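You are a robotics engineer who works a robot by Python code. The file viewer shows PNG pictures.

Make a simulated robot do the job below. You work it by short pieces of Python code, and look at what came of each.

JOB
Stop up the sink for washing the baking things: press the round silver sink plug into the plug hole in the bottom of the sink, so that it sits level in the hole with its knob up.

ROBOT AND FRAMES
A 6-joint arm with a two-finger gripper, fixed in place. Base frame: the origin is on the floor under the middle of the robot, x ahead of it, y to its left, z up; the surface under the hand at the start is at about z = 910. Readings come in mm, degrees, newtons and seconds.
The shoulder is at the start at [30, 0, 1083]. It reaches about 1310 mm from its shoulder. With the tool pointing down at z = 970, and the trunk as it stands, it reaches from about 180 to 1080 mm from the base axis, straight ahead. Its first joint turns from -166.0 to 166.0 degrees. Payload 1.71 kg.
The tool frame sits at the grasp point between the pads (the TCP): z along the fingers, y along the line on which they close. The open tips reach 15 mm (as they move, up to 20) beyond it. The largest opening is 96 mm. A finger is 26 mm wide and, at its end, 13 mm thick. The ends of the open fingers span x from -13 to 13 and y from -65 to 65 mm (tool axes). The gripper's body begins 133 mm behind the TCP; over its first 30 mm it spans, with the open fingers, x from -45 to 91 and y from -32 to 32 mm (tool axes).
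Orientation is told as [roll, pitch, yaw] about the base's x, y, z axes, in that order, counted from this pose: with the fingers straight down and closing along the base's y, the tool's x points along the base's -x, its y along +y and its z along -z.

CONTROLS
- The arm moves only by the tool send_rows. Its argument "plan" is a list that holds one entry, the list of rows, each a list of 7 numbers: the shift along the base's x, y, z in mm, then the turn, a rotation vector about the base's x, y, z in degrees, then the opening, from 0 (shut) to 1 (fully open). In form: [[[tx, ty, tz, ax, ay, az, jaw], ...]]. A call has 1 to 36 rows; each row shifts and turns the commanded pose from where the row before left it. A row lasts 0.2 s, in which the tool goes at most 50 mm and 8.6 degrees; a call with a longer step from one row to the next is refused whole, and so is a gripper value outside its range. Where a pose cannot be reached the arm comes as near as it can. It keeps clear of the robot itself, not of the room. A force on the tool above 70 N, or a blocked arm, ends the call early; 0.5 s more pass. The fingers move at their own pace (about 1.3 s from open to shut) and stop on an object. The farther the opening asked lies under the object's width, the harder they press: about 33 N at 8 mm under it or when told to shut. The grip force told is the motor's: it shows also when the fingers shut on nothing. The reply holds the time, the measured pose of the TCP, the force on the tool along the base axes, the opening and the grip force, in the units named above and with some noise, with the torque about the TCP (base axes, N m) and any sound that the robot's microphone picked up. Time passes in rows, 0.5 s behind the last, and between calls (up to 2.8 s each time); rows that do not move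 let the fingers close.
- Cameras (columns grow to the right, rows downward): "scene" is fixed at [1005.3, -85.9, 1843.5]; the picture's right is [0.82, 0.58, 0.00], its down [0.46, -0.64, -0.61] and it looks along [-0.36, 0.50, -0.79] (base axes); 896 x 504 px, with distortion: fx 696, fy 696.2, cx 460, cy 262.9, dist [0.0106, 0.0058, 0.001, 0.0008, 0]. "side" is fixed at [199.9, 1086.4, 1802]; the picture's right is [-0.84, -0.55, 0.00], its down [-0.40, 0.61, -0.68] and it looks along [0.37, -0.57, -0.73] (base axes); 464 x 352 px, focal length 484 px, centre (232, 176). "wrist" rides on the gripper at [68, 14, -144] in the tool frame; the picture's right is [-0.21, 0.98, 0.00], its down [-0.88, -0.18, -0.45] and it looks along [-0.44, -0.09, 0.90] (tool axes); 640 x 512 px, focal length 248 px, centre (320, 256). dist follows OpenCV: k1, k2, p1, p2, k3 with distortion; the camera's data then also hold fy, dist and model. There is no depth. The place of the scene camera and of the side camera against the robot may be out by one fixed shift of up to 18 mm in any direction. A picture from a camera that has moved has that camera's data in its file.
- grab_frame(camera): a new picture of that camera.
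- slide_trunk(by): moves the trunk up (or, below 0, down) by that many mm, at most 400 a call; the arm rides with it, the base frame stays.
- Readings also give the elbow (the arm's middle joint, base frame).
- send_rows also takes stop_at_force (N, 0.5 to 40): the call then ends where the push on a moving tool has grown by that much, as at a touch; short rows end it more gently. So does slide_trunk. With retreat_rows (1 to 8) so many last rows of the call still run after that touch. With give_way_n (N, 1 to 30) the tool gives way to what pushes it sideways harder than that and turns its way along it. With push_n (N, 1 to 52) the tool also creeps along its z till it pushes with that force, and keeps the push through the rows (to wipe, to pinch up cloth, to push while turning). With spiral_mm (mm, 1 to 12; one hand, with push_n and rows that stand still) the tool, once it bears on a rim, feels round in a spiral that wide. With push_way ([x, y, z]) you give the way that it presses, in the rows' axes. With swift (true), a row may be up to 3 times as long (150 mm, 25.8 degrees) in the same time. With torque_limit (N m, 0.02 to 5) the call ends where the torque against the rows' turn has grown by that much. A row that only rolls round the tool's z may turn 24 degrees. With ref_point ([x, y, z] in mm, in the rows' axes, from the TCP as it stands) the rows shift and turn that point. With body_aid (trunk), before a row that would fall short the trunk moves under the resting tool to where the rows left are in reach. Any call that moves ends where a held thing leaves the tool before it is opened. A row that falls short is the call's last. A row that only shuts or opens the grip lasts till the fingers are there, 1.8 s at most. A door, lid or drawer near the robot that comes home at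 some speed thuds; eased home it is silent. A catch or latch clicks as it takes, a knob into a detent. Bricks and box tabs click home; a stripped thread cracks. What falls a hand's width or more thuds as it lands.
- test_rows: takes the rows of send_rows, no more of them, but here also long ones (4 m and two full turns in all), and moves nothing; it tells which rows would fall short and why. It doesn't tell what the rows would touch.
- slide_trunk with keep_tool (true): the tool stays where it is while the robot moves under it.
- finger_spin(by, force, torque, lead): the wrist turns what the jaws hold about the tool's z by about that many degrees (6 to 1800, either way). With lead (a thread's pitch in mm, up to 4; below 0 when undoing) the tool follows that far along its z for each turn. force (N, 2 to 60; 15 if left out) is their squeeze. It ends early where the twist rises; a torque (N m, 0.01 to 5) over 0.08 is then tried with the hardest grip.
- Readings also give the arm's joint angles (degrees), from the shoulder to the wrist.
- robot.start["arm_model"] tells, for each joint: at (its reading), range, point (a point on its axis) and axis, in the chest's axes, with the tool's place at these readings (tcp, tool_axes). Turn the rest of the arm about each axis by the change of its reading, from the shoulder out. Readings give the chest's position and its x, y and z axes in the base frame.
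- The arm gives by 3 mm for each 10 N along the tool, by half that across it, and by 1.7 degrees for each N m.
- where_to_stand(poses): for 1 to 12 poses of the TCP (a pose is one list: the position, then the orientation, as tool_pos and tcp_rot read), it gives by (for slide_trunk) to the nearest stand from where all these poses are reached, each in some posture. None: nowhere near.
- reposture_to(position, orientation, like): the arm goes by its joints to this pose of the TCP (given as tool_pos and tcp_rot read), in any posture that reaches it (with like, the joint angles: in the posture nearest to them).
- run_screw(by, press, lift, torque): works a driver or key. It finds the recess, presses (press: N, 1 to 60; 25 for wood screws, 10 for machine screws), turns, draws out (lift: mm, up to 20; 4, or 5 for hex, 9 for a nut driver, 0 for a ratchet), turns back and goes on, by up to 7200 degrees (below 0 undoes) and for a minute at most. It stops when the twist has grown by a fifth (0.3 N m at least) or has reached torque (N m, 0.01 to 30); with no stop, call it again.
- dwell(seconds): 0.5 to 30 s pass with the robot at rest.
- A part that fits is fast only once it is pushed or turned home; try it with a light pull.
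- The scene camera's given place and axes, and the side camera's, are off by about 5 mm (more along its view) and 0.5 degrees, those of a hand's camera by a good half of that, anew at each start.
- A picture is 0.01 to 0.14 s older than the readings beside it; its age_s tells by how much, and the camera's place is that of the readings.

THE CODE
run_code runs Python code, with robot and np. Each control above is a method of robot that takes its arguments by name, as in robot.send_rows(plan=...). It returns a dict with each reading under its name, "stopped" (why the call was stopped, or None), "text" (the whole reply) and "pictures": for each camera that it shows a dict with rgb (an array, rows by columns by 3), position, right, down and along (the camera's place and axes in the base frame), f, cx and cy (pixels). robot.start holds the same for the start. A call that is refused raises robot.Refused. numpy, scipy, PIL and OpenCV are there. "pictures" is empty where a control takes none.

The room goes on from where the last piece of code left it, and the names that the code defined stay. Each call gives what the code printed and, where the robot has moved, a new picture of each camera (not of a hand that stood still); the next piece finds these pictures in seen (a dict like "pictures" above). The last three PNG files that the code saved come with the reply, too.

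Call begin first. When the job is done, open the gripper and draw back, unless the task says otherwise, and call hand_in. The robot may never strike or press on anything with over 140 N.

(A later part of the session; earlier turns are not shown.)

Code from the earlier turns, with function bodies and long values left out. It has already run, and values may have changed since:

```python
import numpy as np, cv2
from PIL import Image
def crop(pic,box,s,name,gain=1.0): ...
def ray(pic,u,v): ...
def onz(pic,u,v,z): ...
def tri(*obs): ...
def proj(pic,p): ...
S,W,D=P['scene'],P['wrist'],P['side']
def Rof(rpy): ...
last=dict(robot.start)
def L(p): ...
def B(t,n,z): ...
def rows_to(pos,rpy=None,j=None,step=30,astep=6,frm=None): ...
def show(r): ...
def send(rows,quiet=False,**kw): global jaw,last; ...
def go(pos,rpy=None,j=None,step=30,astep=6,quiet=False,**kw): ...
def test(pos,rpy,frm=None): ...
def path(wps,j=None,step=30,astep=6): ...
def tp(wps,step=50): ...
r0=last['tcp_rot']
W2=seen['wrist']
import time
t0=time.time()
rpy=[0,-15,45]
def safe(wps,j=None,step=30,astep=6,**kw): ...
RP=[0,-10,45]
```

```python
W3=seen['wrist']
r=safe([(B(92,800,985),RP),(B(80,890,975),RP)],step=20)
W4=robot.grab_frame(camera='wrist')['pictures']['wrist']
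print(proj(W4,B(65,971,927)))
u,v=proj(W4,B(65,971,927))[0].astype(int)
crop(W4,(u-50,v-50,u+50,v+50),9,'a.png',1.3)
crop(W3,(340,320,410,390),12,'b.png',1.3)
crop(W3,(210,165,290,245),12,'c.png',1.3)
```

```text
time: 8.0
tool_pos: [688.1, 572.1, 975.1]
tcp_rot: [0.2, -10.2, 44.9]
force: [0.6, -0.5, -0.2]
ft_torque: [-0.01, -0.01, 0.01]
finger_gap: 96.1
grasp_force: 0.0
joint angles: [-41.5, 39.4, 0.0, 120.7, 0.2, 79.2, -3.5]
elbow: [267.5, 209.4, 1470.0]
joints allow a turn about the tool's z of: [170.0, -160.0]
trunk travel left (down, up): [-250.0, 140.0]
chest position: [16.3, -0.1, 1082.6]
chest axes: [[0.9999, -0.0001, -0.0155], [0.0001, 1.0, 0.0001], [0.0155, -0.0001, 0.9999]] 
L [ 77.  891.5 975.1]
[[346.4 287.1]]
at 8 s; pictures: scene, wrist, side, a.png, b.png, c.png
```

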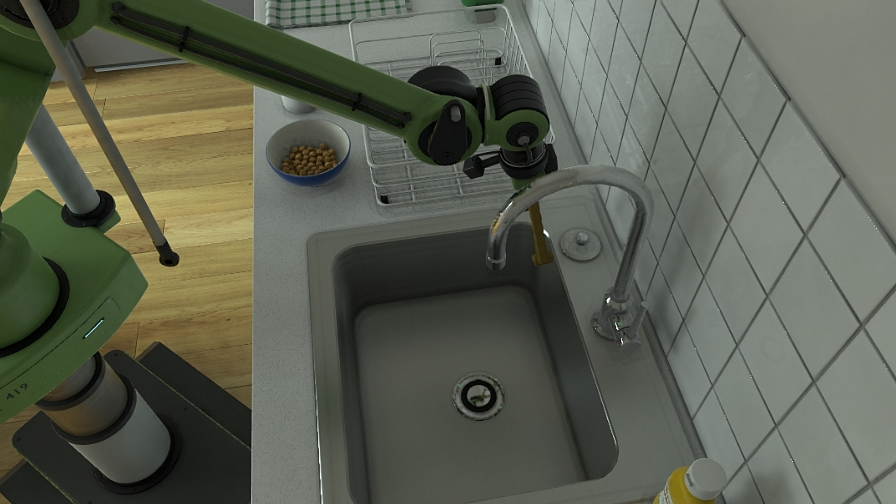

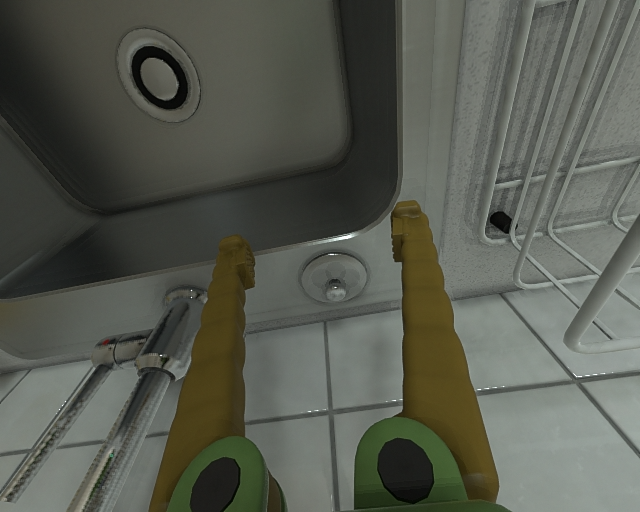

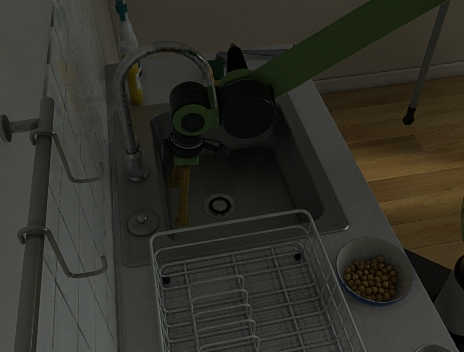

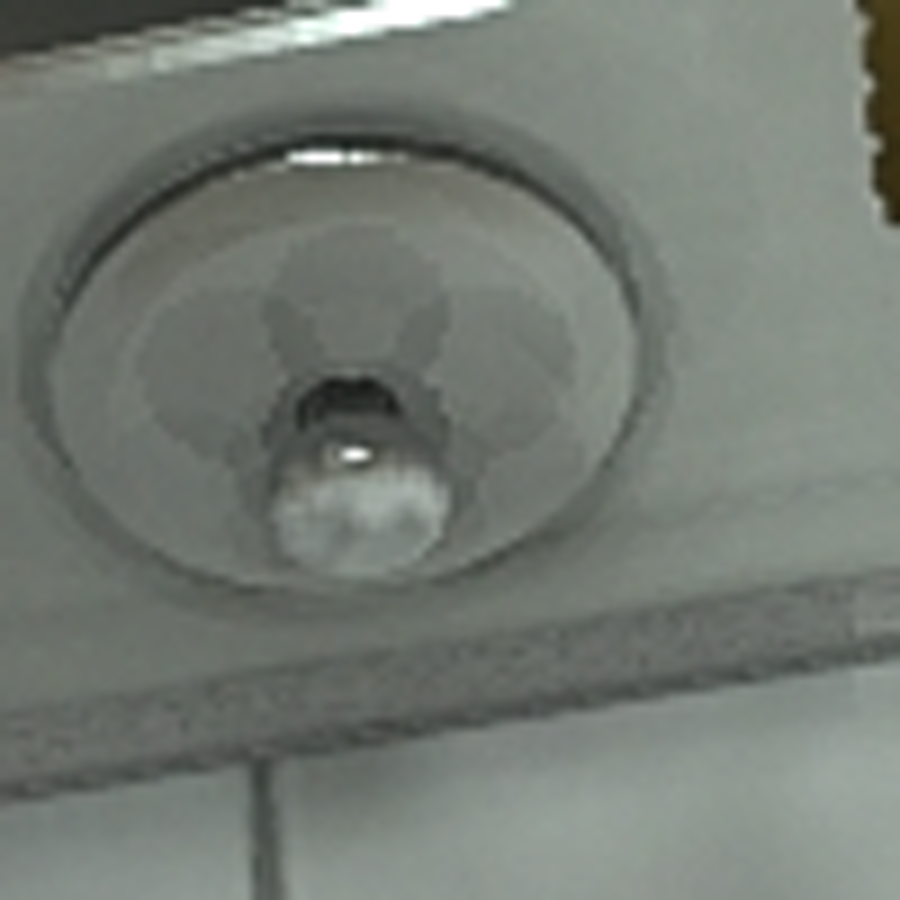

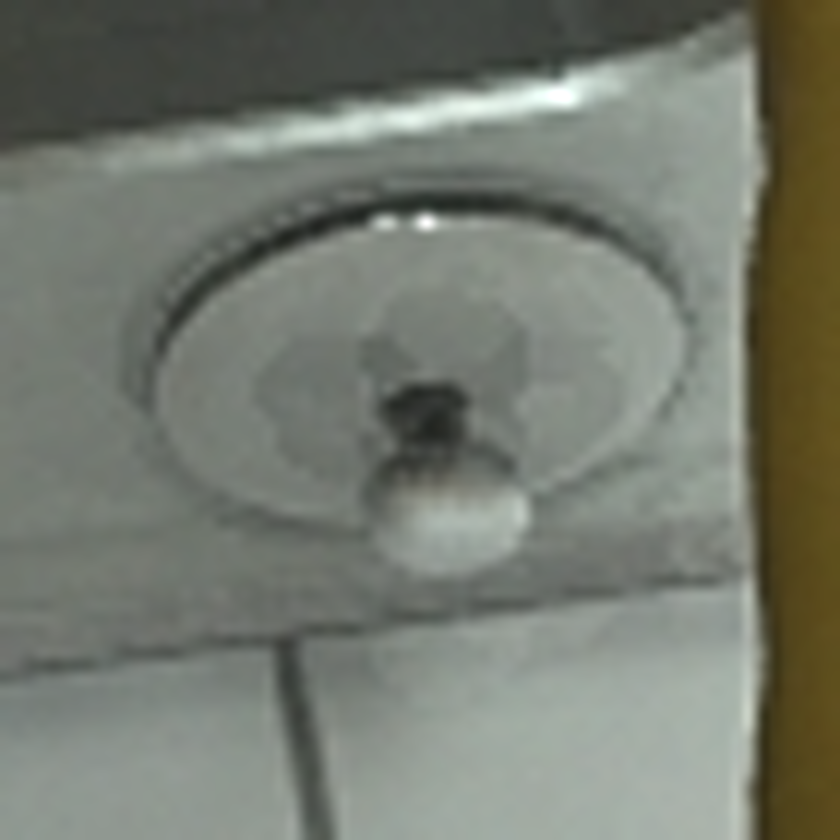

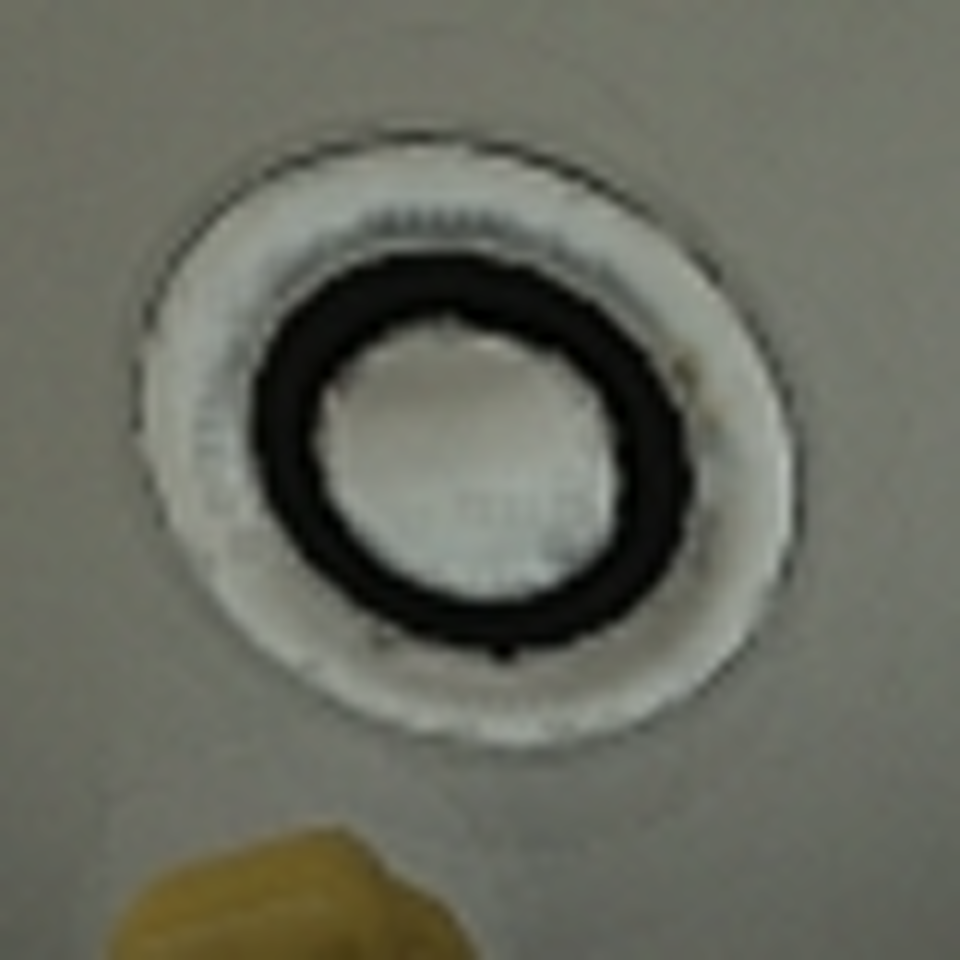

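```python
from scipy.optimize import least_squares
p,e=tri((W4,336,292.5),(W3,377.3,362.3),(W2,382.6,342.6));print('knob',L(p),e, 20/248.5*((p-W4['position'])@W4['along']))
p,e=tri((W4,336,292.5),(W3,377.3,362.3));print('knob',L(p),e)
def fitcirc(obs,x0,fixz=None):
    def res(x):
        c=x[:3].copy()
        if fixz is not None: c[2]=fixz
        out=[]
        for pic,pts in obs:
            for u,v in pts:
                q=onz(pic,u,v,c[2]); out.append(np.linalg.norm(q-c)-x[3])
        return out
    s=least_squares(res,x0); return s.x,np.std(s.fun)
d4=[(296+x/9,237+y/9) for x,y in [(52,380),(640,350),(350,150),(350,590),(140,215),(560,210),(130,515),(560,505)]]
d3=[(340+x/12,320+y/12) for x,y in [(155,400),(688,345),(450,210),(250,270),(620,250),(300,525),(600,455),(200,480)]]
x,s=fitcirc([(W4,d4),(W3,d3)],[*B(65,971,927),30]);print('disc',L(x[:3]),x[3],s)
# black ring of the hole
def ring(pic,c,rad,thr=None):
    g=cv2.cvtColor(pic['rgb'],cv2.COLOR_RGB2GRAY).astype(np.float32)
    u,v=c; x0,y0=max(0,int(u-rad)),max(0,int(v-rad)); s=6
    sub=cv2.resize(g[y0:int(v+rad),x0:int(u+rad)],None,fx=s,fy=s,interpolation=cv2.INTER_CUBIC)
    thr=thr or 55
    m=(sub<thr).astype(np.uint8)
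    cs,h=cv2.findContours(m,cv2.RETR_CCOMP,cv2.CHAIN_APPROX_NONE)
    best=None
    for i,cn in enumerate(cs):
        if h[0][i][3]>=0:
            a=cv2.contourArea(cn)
            if best is None or a>best[0]: best=(a,i)
    i=best[1]
    f=lambda cn:(cn[::12,0,:]+0.5)/s+[x0,y0]
    return f(cs[h[0][i][3]]),f(cs[i])
o3,i3=ring(W3,(249,202),24); o4,i4=ring(W4,(159,77),40); o2,i2=ring(W2,(274.5,272.5),15); o1,i1=ring(W,(319,300),14)
for nm,ob in (('outer',[(W3,o3),(W4,o4)]),('inner',[(W3,i3),(W4,i4)]),('outer all',[(W3,o3),(W4,o4),(W2,o2),(W,o1)])):
    x,s=fitcirc(ob,[*B(224,768,750),25]);print(nm,L(x[:3]),x[3],s)
crop(W4,(105,15,215,135),8,'a.png',1.3)
```

```text
knob [ 75.5 979.2 926. ] [1.8, 0.8, 1.3] 20.195934103179265
knob [ 75.9 972.  930.9] [0.1, 0.1]
disc [ 75.9 970.2 914.3] 33.498595337829556 0.7706616212985996
outer [235.9 770.3 737.3] 30.996932267791514 0.7398346728981754
inner [235.4 769.8 739.9] 20.34437148937708 0.36712857664017473
outer all [235.1 770.7 737.5] 30.87079071008348 1.3063244240829037
at 8 s; pictures: a.png
```

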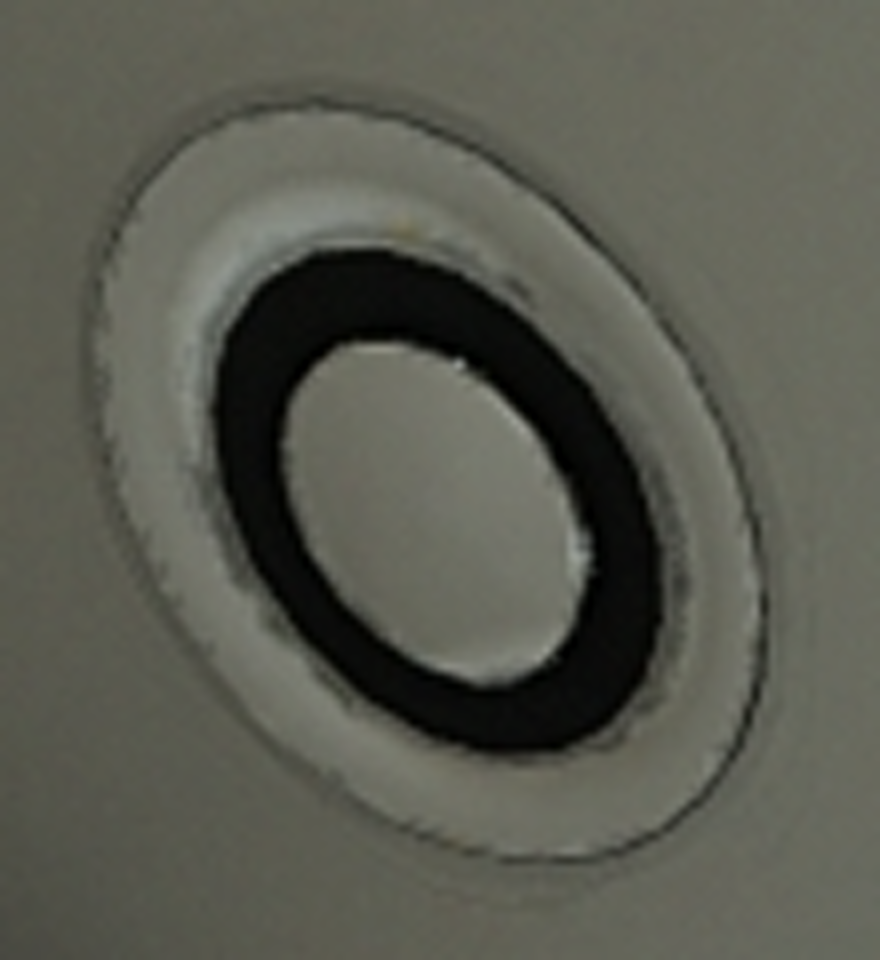

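```python
RV=[0,0,45]
r=safe([(B(76,940,985),[0,-5,45]),(B(76,968,980),RV)],j=0.55,step=12,astep=3)
send([[0,0,0,0,0,0,0.55]]*3)
W5=robot.grab_frame(camera='wrist')['pictures']['wrist']
print(proj(W5,B(76,971,931)))
crop(W5,(250,140,400,290),6,'a.png',1.3)
```

```text
time: 10.7
tool_pos: [742.7, 624.3, 981.3]
tcp_rot: [0.1, 0.0, 45.0]
force: [-0.4, -0.4, -1.3]
ft_torque: [0.04, 0.01, -0.02]
finger_gap: 52.5
grasp_force: 0.0
joint angles: [-42.0, 52.3, 0.0, 108.2, -0.4, 89.2, -3.0]
elbow: [323.4, 261.6, 1389.7]
joints allow a turn about the tool's z of: [170.0, -160.0]
trunk travel left (down, up): [-250.0, 140.0]
chest position: [16.6, 0.2, 1082.6]
chest axes: [[0.9999, -0.0001, -0.0158], [0.0001, 1.0, -0.0001], [0.0158, 0.0001, 0.9999]] 
L [ 78.3 967.1 981.3]
time: 11.4
tool_pos: [742.7, 624.2, 981.3]
tcp_rot: [0.1, 0.0, 45.0]
force: [-0.2, -1.0, -0.2]
mean force: [-0.14, 0.02, 0.0]
ft_torque: [0.0, 0.0, -0.03]
finger_gap: 52.5
grasp_force: 0.1
joint angles: [-42.0, 52.3, 0.0, 108.2, -0.4, 89.2, -3.0]
elbow: [322.0, 261.3, 1387.5]
joints allow a turn about the tool's z of: [170.0, -160.0]
trunk travel left (down, up): [-250.0, 140.0]
chest position: [16.6, 0.2, 1082.6]
chest axes: [[0.9999, -0.0001, -0.0158], [0.0001, 1.0, -0.0001], [0.0158, 0.0001, 0.9999]] 
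L [ 78.3 967.  981.3]
[[320.9 229.3]]
at 11 s; pictures: scene, wrist, side, a.png
```

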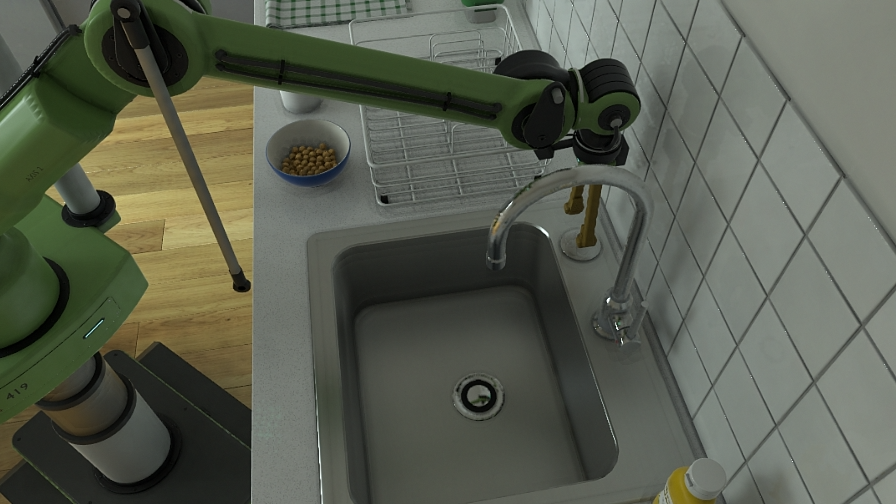

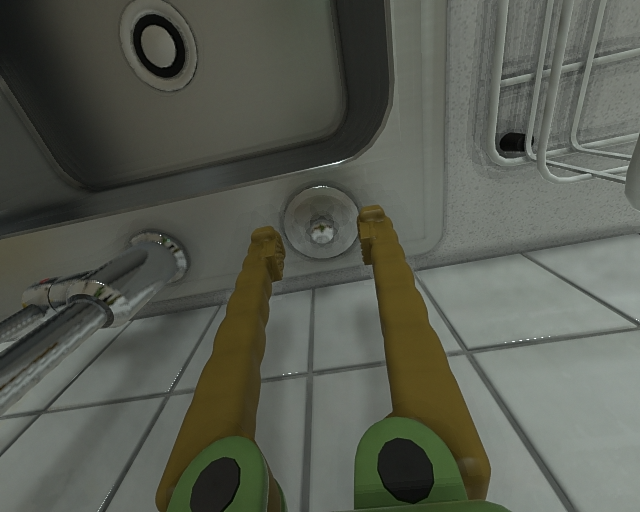

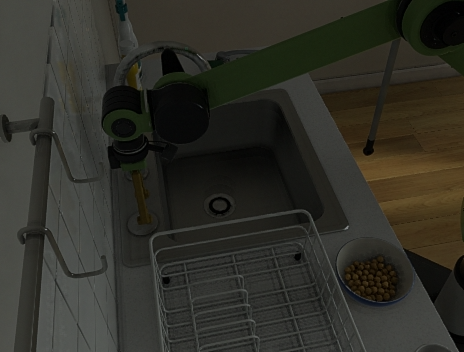

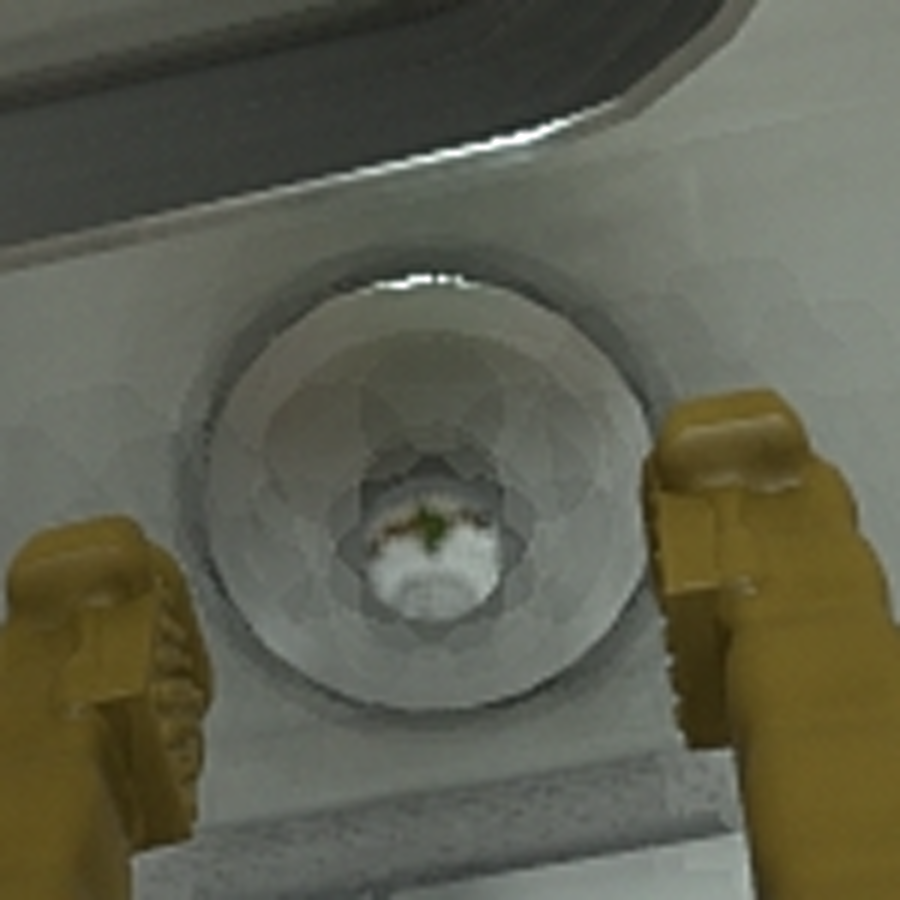

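```python
p,e=tri((W4,336,292.5),(W3,377.3,362.3),(W5,322.2,232.2));print('knob',L(p),e, 22.5/248.5*((p-W5['position'])@W5['along']))
p,e=tri((W4,336,292.5),(W5,322.2,232.2));print('knob',L(p),e)
d5=[(250+x/6,140+y/6) for x,y in [(205,500),(430,278),(430,710),(270,345),(595,345),(275,650),(600,640),(645,420)]]
x,s=fitcirc([(W4,d4),(W3,d3),(W5,d5)],[*B(65,971,927),30]);print('disc',L(x[:3]),x[3],s)
o5,i5=ring(W5,(158,45),42)
for nm,ob in (('outer',[(W3,o3),(W4,o4),(W5,o5)]),('inner',[(W3,i3),(W4,i4),(W5,i5)])):
    x,s=fitcirc(ob,[*B(224,768,750),25]);print(nm,L(x[:3]),x[3],s)
# fingertip model overlay
def toolpts(pts,r=None):
    r=r or last
    return np.array(r['tool_pos'])+np.array(pts)@Rof(r['tcp_rot']).T
im=cv2.resize(W5['rgb'][140:290,230:410],None,fx=6,fy=6,interpolation=cv2.INTER_CUBIC).copy()
for pt in [(0,26.2,0),(0,-26.2,0),(13,26.2,0),(13,-26.2,0),(-13,26.2,0),(-13,-26.2,0),(0,26.2,18),(0,-26.2,18),(13,26.2,18),(13,-26.2,18),(0,0,0)]:
    u,v=proj(W5,toolpts([pt]))[0]
    cv2.circle(im,(int((u-230)*6),int((v-140)*6)),4,(255,0,0) if pt[2]==0 else (0,0,255),-1)
Image.fromarray(im).save('a.png')
print('wall',L(onz(W5,313,288,912)),L(onz(W5,522,253,912)))
```

```text
knob [ 75.8 974.1 929.4] [0.5, 0.3, 0.3] 18.75741595079431
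knob [ 75.8 974.8 928.1] [0.2, 0.2]
disc [ 75.8 973.3 912.1] 33.822209418991775 0.8592615529816572
outer [236.  770.5 736.2] 31.246015430628194 0.8245242228529777
inner [235.7 770.  738.9] 20.333709444871378 0.39488614808487943
wall [  97.7 1038.3  912. ] [-104.9 1039.9  912. ]
at 11 s; pictures: a.png
```

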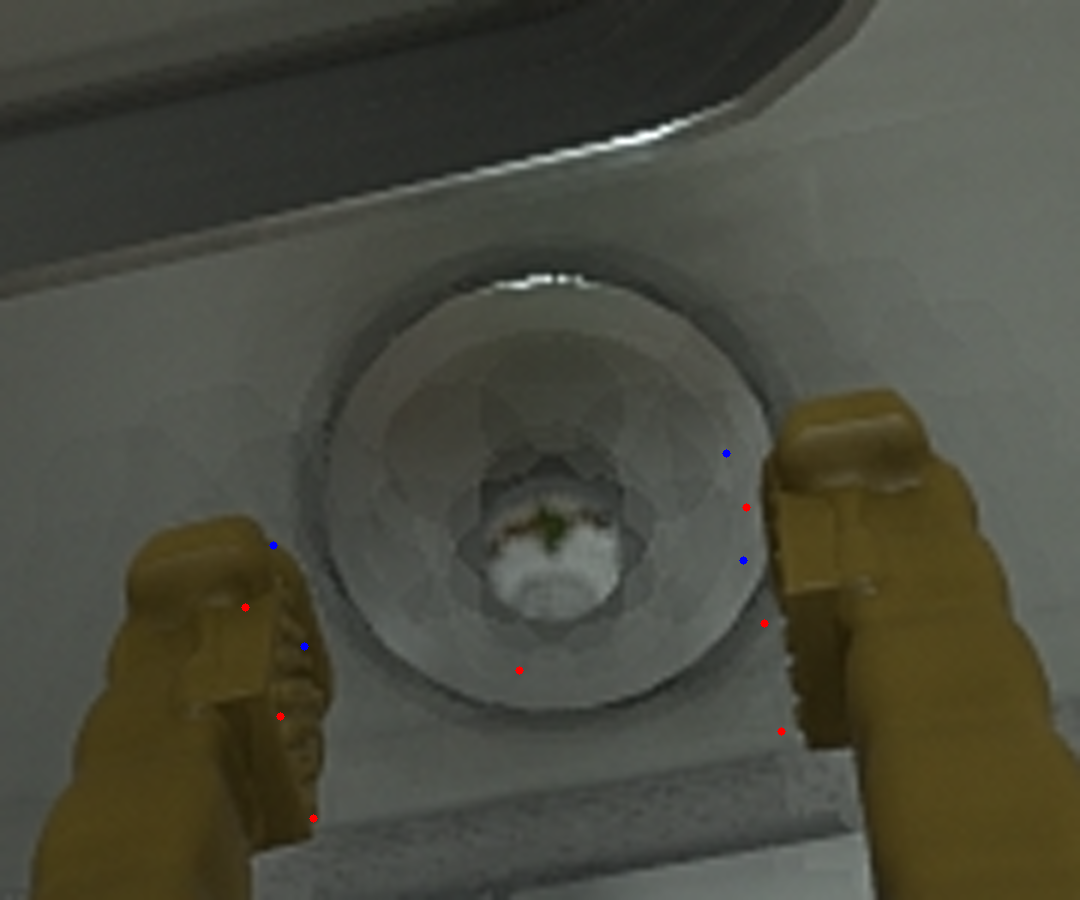

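```python
r=safe([(B(78.3,974,968),RV),(B(78.3,974,948),RV)],j=0.40,step=5,astep=3,stop_at_force=4)
W6=robot.grab_frame(camera='wrist')['pictures']['wrist']
S6=robot.grab_frame(camera='scene')['pictures']['scene']
D6=robot.grab_frame(camera='side')['pictures']['side']
crop(W6,(250,160,400,310),6,'a.png',1.3)
crop(S6,(545,195,625,275),11,'b.png',1.3)
crop(D6,(115,185,175,245),14,'c.png',2.6)
```

```text
time: 13.5
tool_pos: [746.7, 630.5, 946.3]
tcp_rot: [-0.2, 0.0, 45.0]
force: [0.1, -0.5, 1.0]
ft_torque: [0.0, 0.0, 0.02]
finger_gap: 38.4
grasp_force: 0.0
joint angles: [-42.1, 54.8, 0.0, 110.3, -0.8, 89.3, -2.9]
elbow: [329.3, 270.6, 1371.8]
joints allow a turn about the tool's z of: [170.0, -160.0]
trunk travel left (down, up): [-250.0, 140.0]
chest position: [16.5, 0.2, 1082.6]
chest axes: [[0.9999, 0.0, -0.0157], [0.0, 1.0, -0.0002], [0.0157, 0.0002, 0.9999]] 
L [ 76.7 974.3 946.3]
at 14 s; pictures: scene, wrist, side, a.png, b.png, c.png
```

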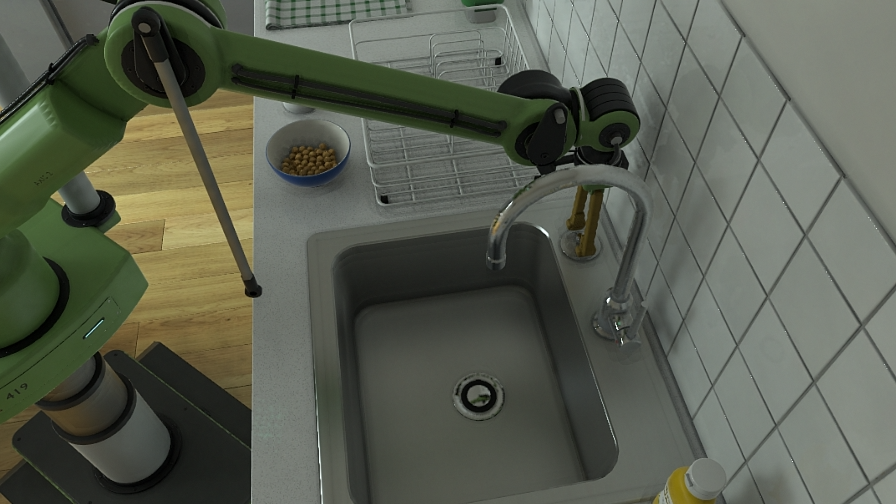

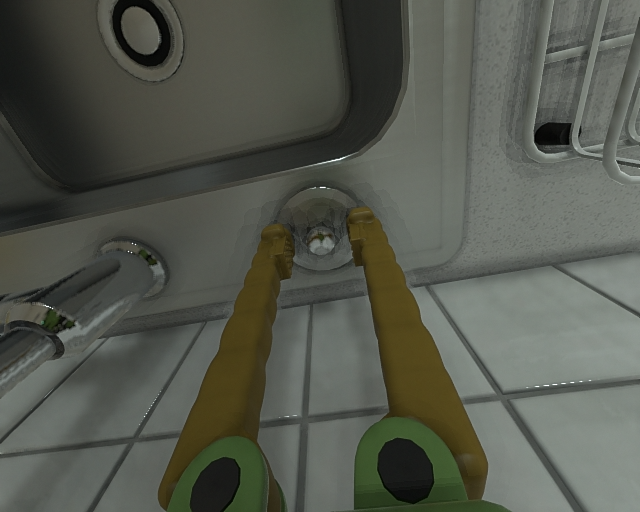

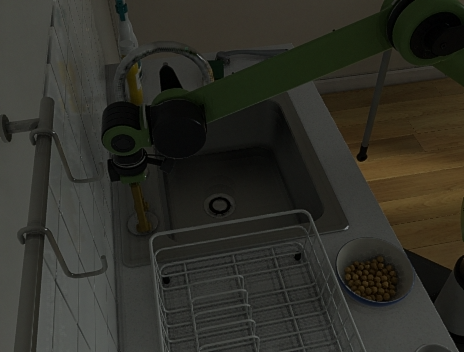

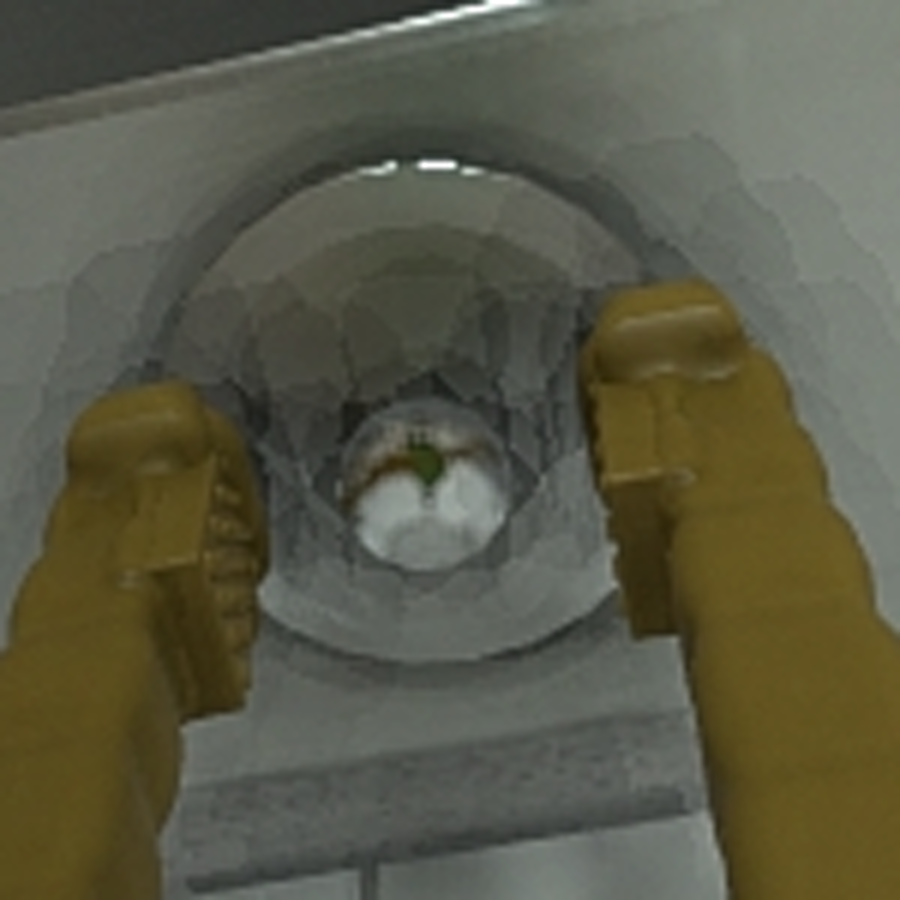

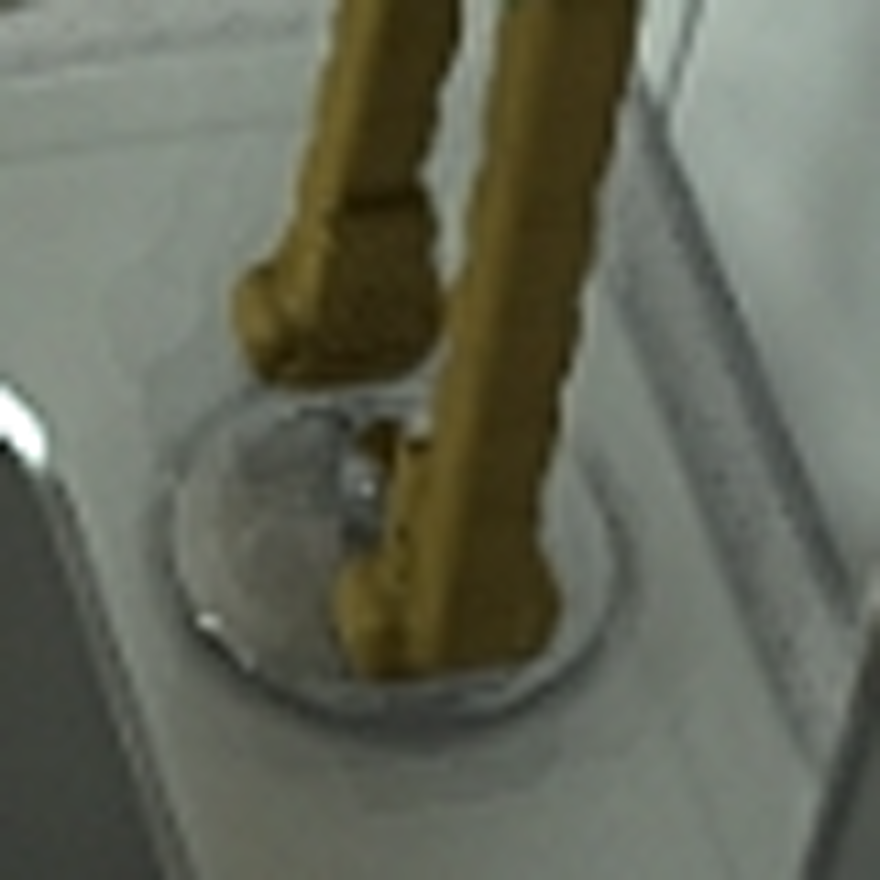

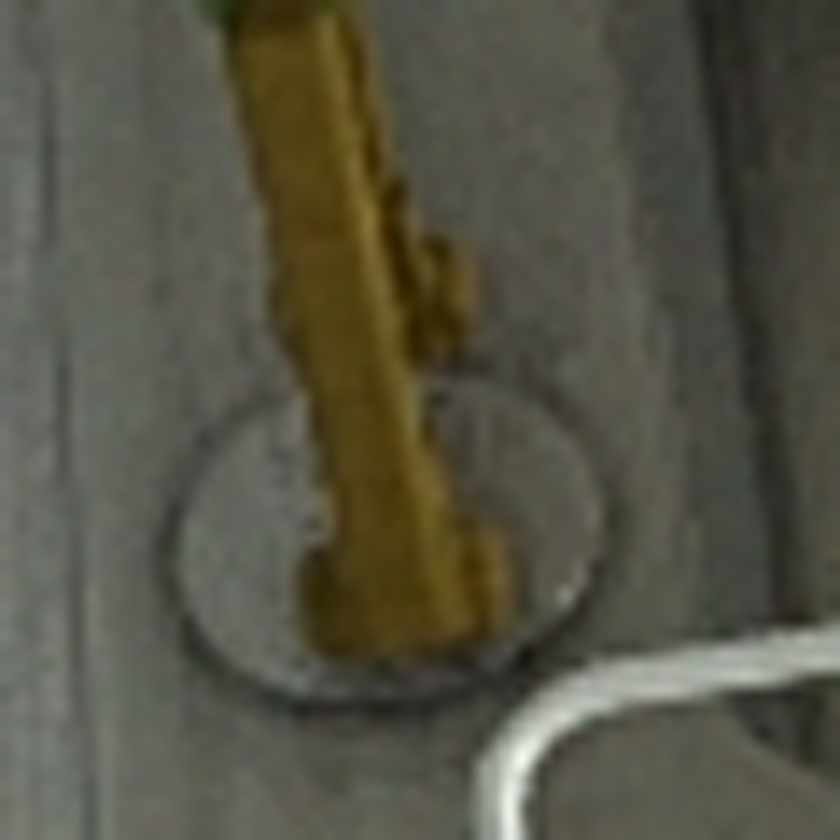

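```python
r=send([[0,0,-1,0,0,0,0.40]]*16,stop_at_force=2.5)
```

```text
time: 15.9
tool_pos: [748.1, 629.1, 939.1]
tcp_rot: [-0.2, 0.0, 45.0]
force: [0.7, -0.1, -0.3]
ft_torque: [0.02, 0.0, -0.02]
finger_gap: 38.4
grasp_force: 0.0
joint angles: [-42.0, 55.2, 0.0, 110.9, -0.8, 89.4, -3.0]
elbow: [336.1, 273.8, 1367.6]
joints allow a turn about the tool's z of: [170.0, -160.0]
trunk travel left (down, up): [-250.0, 140.0]
chest position: [16.6, 0.1, 1082.6]
chest axes: [[0.9999, 0.0, -0.0158], [0.0, 1.0, -0.0001], [0.0158, 0.0001, 0.9999]]
stopped in row 10: the force on the tool changed by as much as was asked; the commanded pose now lies on the row's line, as far along as the tool got 
L [ 78.6 974.3 939.1]
at 16 s; pictures: scene, wrist, side
```

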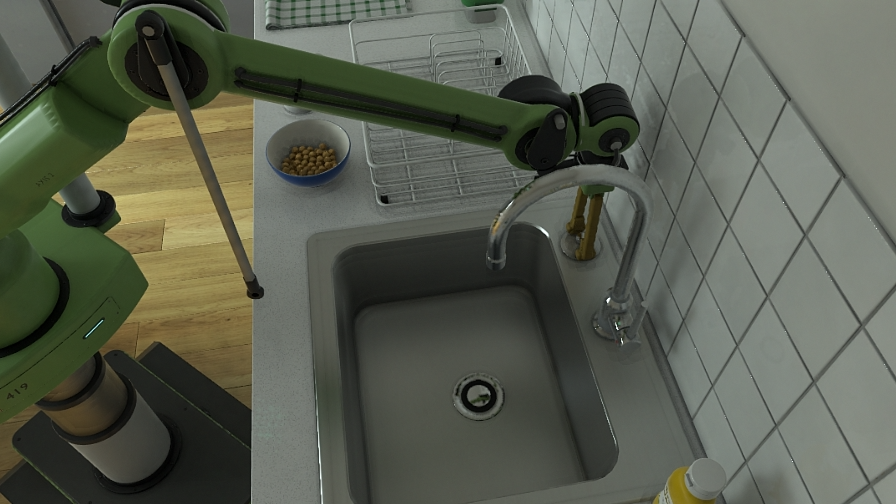

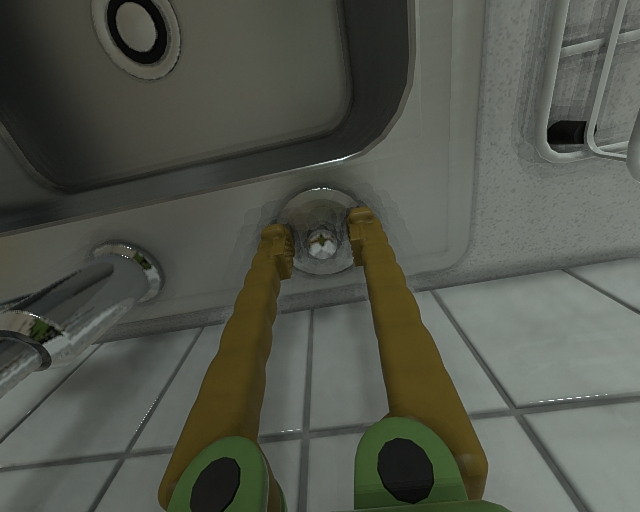

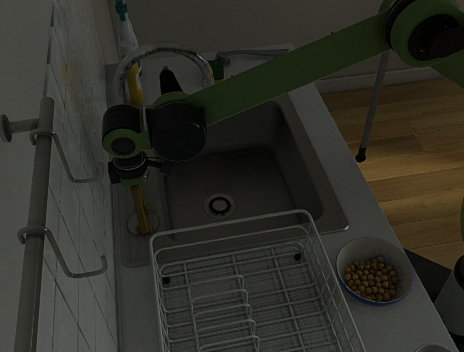

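```python
r=send([[0,0,2.5,0,0,0,0.40],[0,0,0,0,0,0,0.40]],quiet=True)
r=send([[0,0,0,0,0,0,0.28],[0,0,0,0,0,0,0.22],[0,0,0,0,0,0,0.0],[0,0,0,0,0,0,0.0],[0,0,0,0,0,0,0.0]])
W7=robot.grab_frame(camera='wrist')['pictures']['wrist']
crop(W7,(250,160,400,310),6,'a.png',1.3)
```

```text
time: 18.6
tool_pos: [748.1, 630.0, 941.3]
tcp_rot: [-0.1, 0.3, 45.0]
force: [-0.1, -0.1, 0.5]
mean force: [-0.2, -0.01, 0.02]
ft_torque: [-0.01, -0.01, 0.03]
finger_gap: 17.0
grasp_force: 32.8
joint angles: [-42.0, 55.2, 0.0, 110.7, -0.7, 89.5, -3.0]
elbow: [336.8, 276.3, 1367.1]
joints allow a turn about the tool's z of: [170.0, -160.0]
trunk travel left (down, up): [-250.0, 140.0]
chest position: [16.6, 0.2, 1082.6]
chest axes: [[0.9999, 0.0, -0.0158], [0.0, 1.0, -0.0002], [0.0158, 0.0001, 0.9999]] 
L [ 78.  974.9 941.3]
at 19 s; pictures: scene, wrist, side, a.png
```

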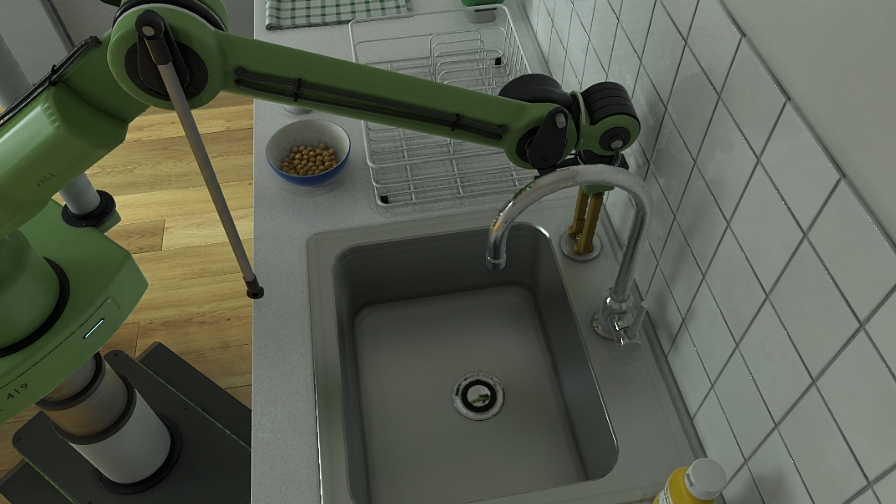

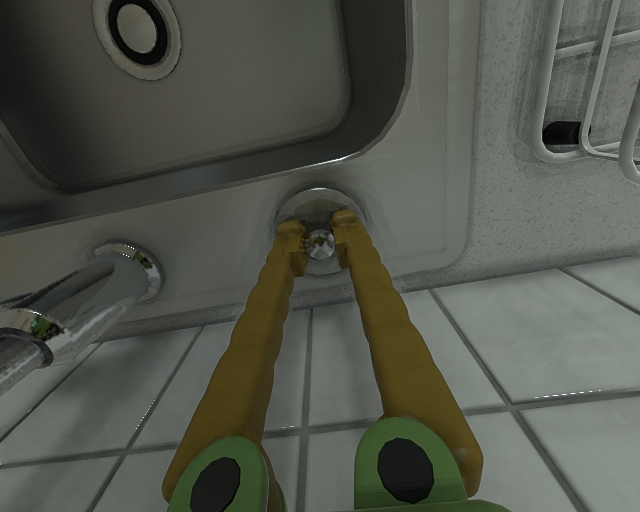

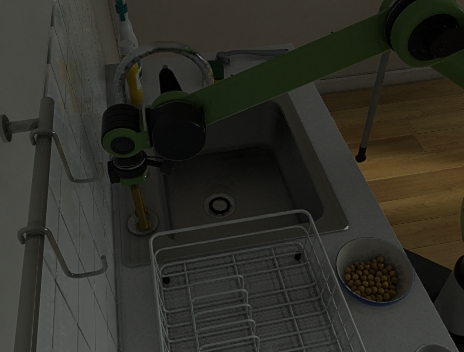

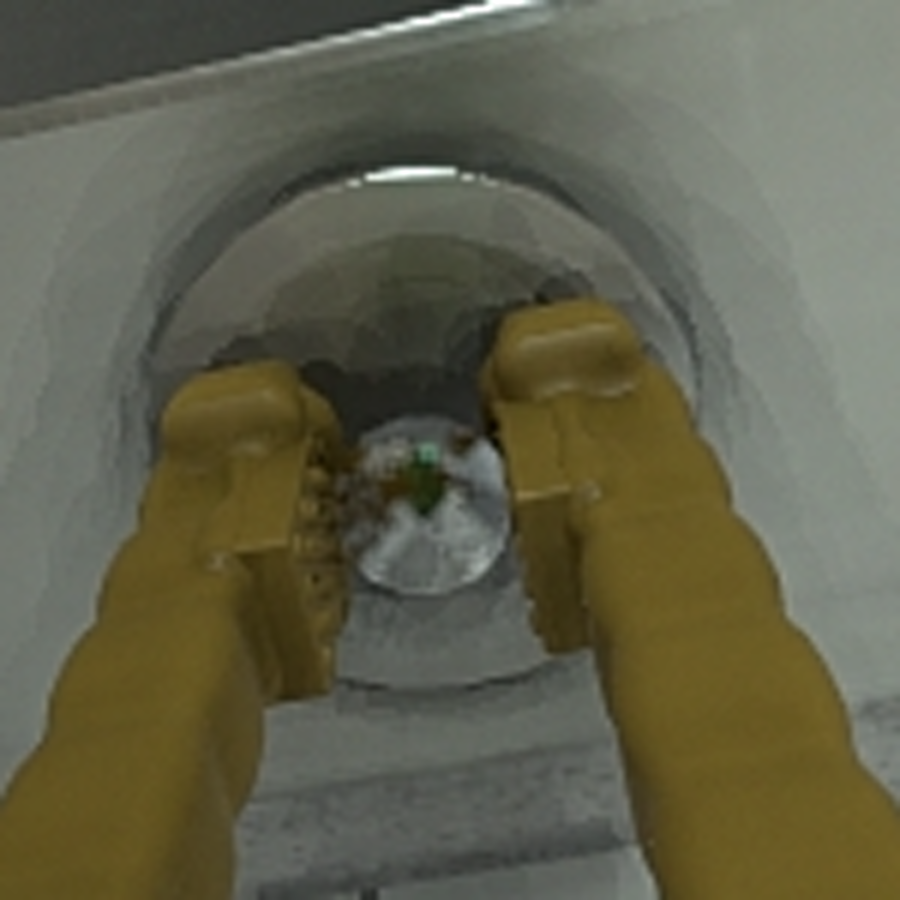

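```python
GRASP=dict(last)
r=safe([(B(78,973,968),RV)],j=0.0,step=5)
send([[0,0,0,0,0,0,0.0]]*4,quiet=True);print(last.get('mean force'),last['finger_gap'])
W8=robot.grab_frame(camera='wrist')['pictures']['wrist']
S8=robot.grab_frame(camera='scene')['pictures']['scene']
D8=robot.grab_frame(camera='side')['pictures']['side']
crop(W8,(250,160,400,310),6,'a.png',1.3)
crop(S8,(545,195,625,275),11,'b.png',1.3)
crop(D8,(115,185,175,245),14,'c.png',2.6)
```

```text
time: 20.3
tool_pos: [745.4, 628.5, 967.1]
tcp_rot: [-0.1, -0.3, 45.0]
force: [0.3, 0.6, -0.8]
ft_torque: [0.01, -0.02, -0.03]
finger_gap: 17.0
grasp_force: 32.9
joint angles: [-42.1, 53.4, 0.0, 108.8, -0.7, 89.1, -2.9]
elbow: [325.1, 269.0, 1381.5]
joints allow a turn about the tool's z of: [170.0, -160.0]
trunk travel left (down, up): [-250.0, 140.0]
chest position: [16.7, 0.2, 1082.6]
chest axes: [[0.9999, 0.0, -0.0159], [0.0, 1.0, -0.0002], [0.0159, 0.0002, 0.9999]] 
L [ 77.2 971.9 967.1]
[-0.13, -0.24, -0.42] 17.0
at 21 s; pictures: scene, wrist, side, a.png, b.png, c.png
```

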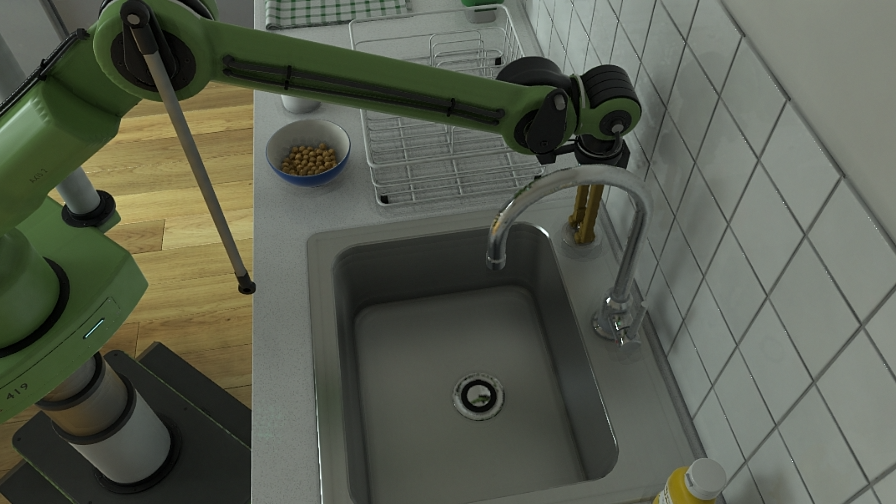

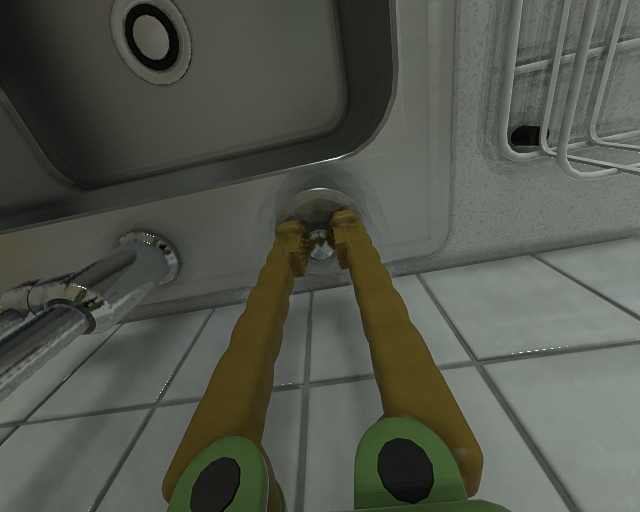

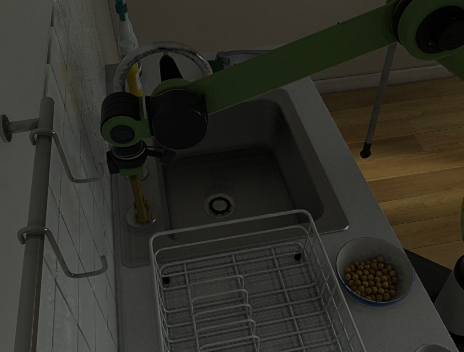

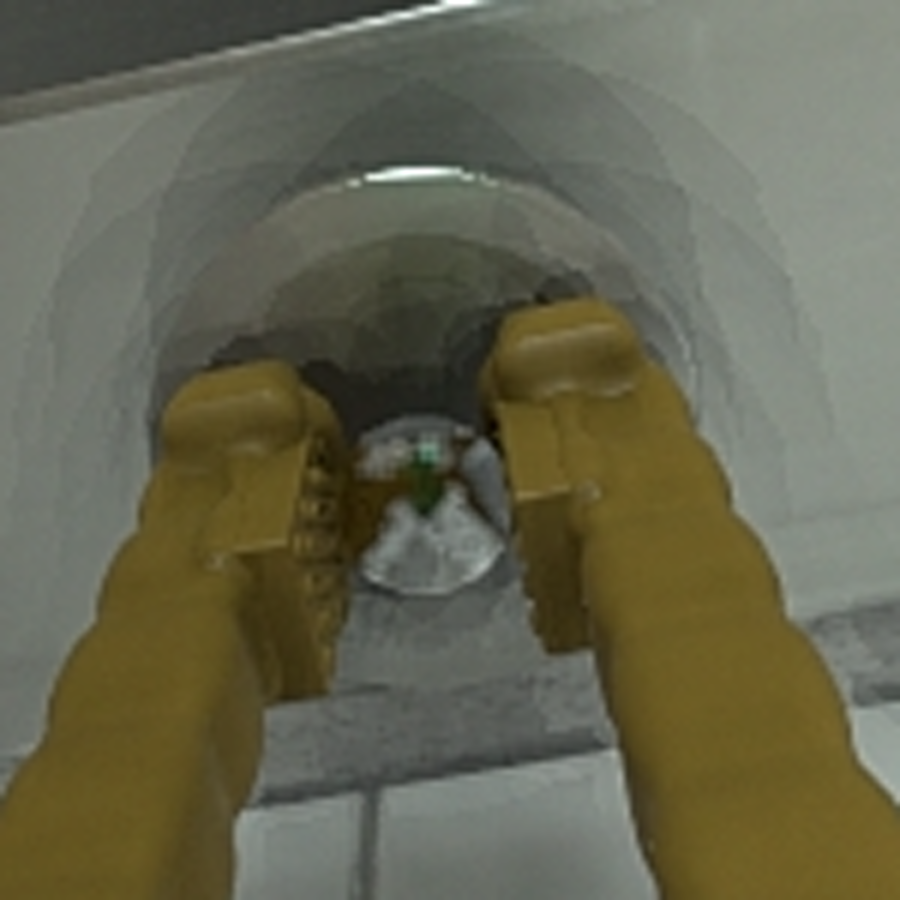

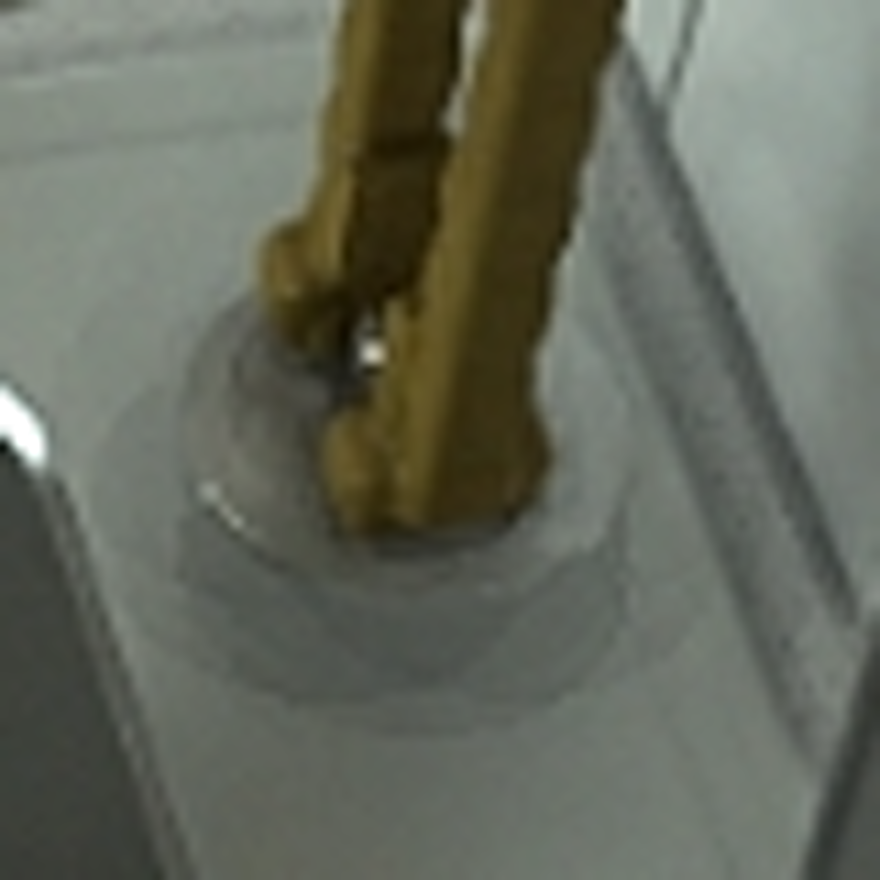

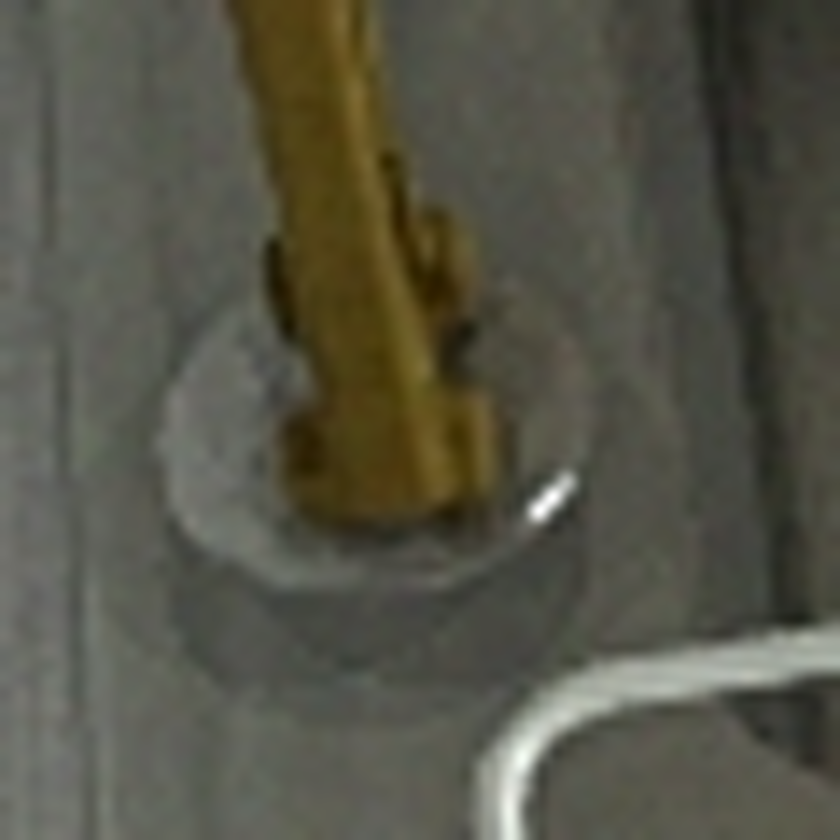

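```python
r=safe([(B(85,880,968),RV),(B(108,730,968),RV),(B(112,720,880),RV)],j=0.0,step=16)
S9=robot.grab_frame(camera='scene')['pictures']['scene']
D9=robot.grab_frame(camera='side')['pictures']['side']
W9=robot.grab_frame(camera='wrist')['pictures']['wrist']
crop(S,(470,215,530,285),12,'a.png',1.4)
crop(D,(185,60,235,120),14,'b.png',3)
crop(D9,(180,50,380,230),5,'c.png',3)
```

```text
time: 26.0
tool_pos: [589.3, 424.4, 881.1]
tcp_rot: [0.2, 0.3, 45.0]
force: [-0.2, 0.1, -1.1]
ft_torque: [-0.02, 0.0, 0.01]
finger_gap: 17.0
grasp_force: 32.6
joint angles: [-38.0, 35.2, 0.0, 139.2, -0.4, 89.5, -7.0]
elbow: [257.5, 176.7, 1491.0]
joints allow a turn about the tool's z of: [180.0, -160.0]
trunk travel left (down, up): [-250.0, 140.0]
chest position: [16.6, 0.1, 1082.6]
chest axes: [[0.9999, 0.0, -0.0158], [0.0, 1.0, -0.0001], [0.0158, 0.0001, 0.9999]] 
L [112.5 717.4 881.1]
at 26 s; pictures: scene, wrist, side, a.png, b.png, c.png
```

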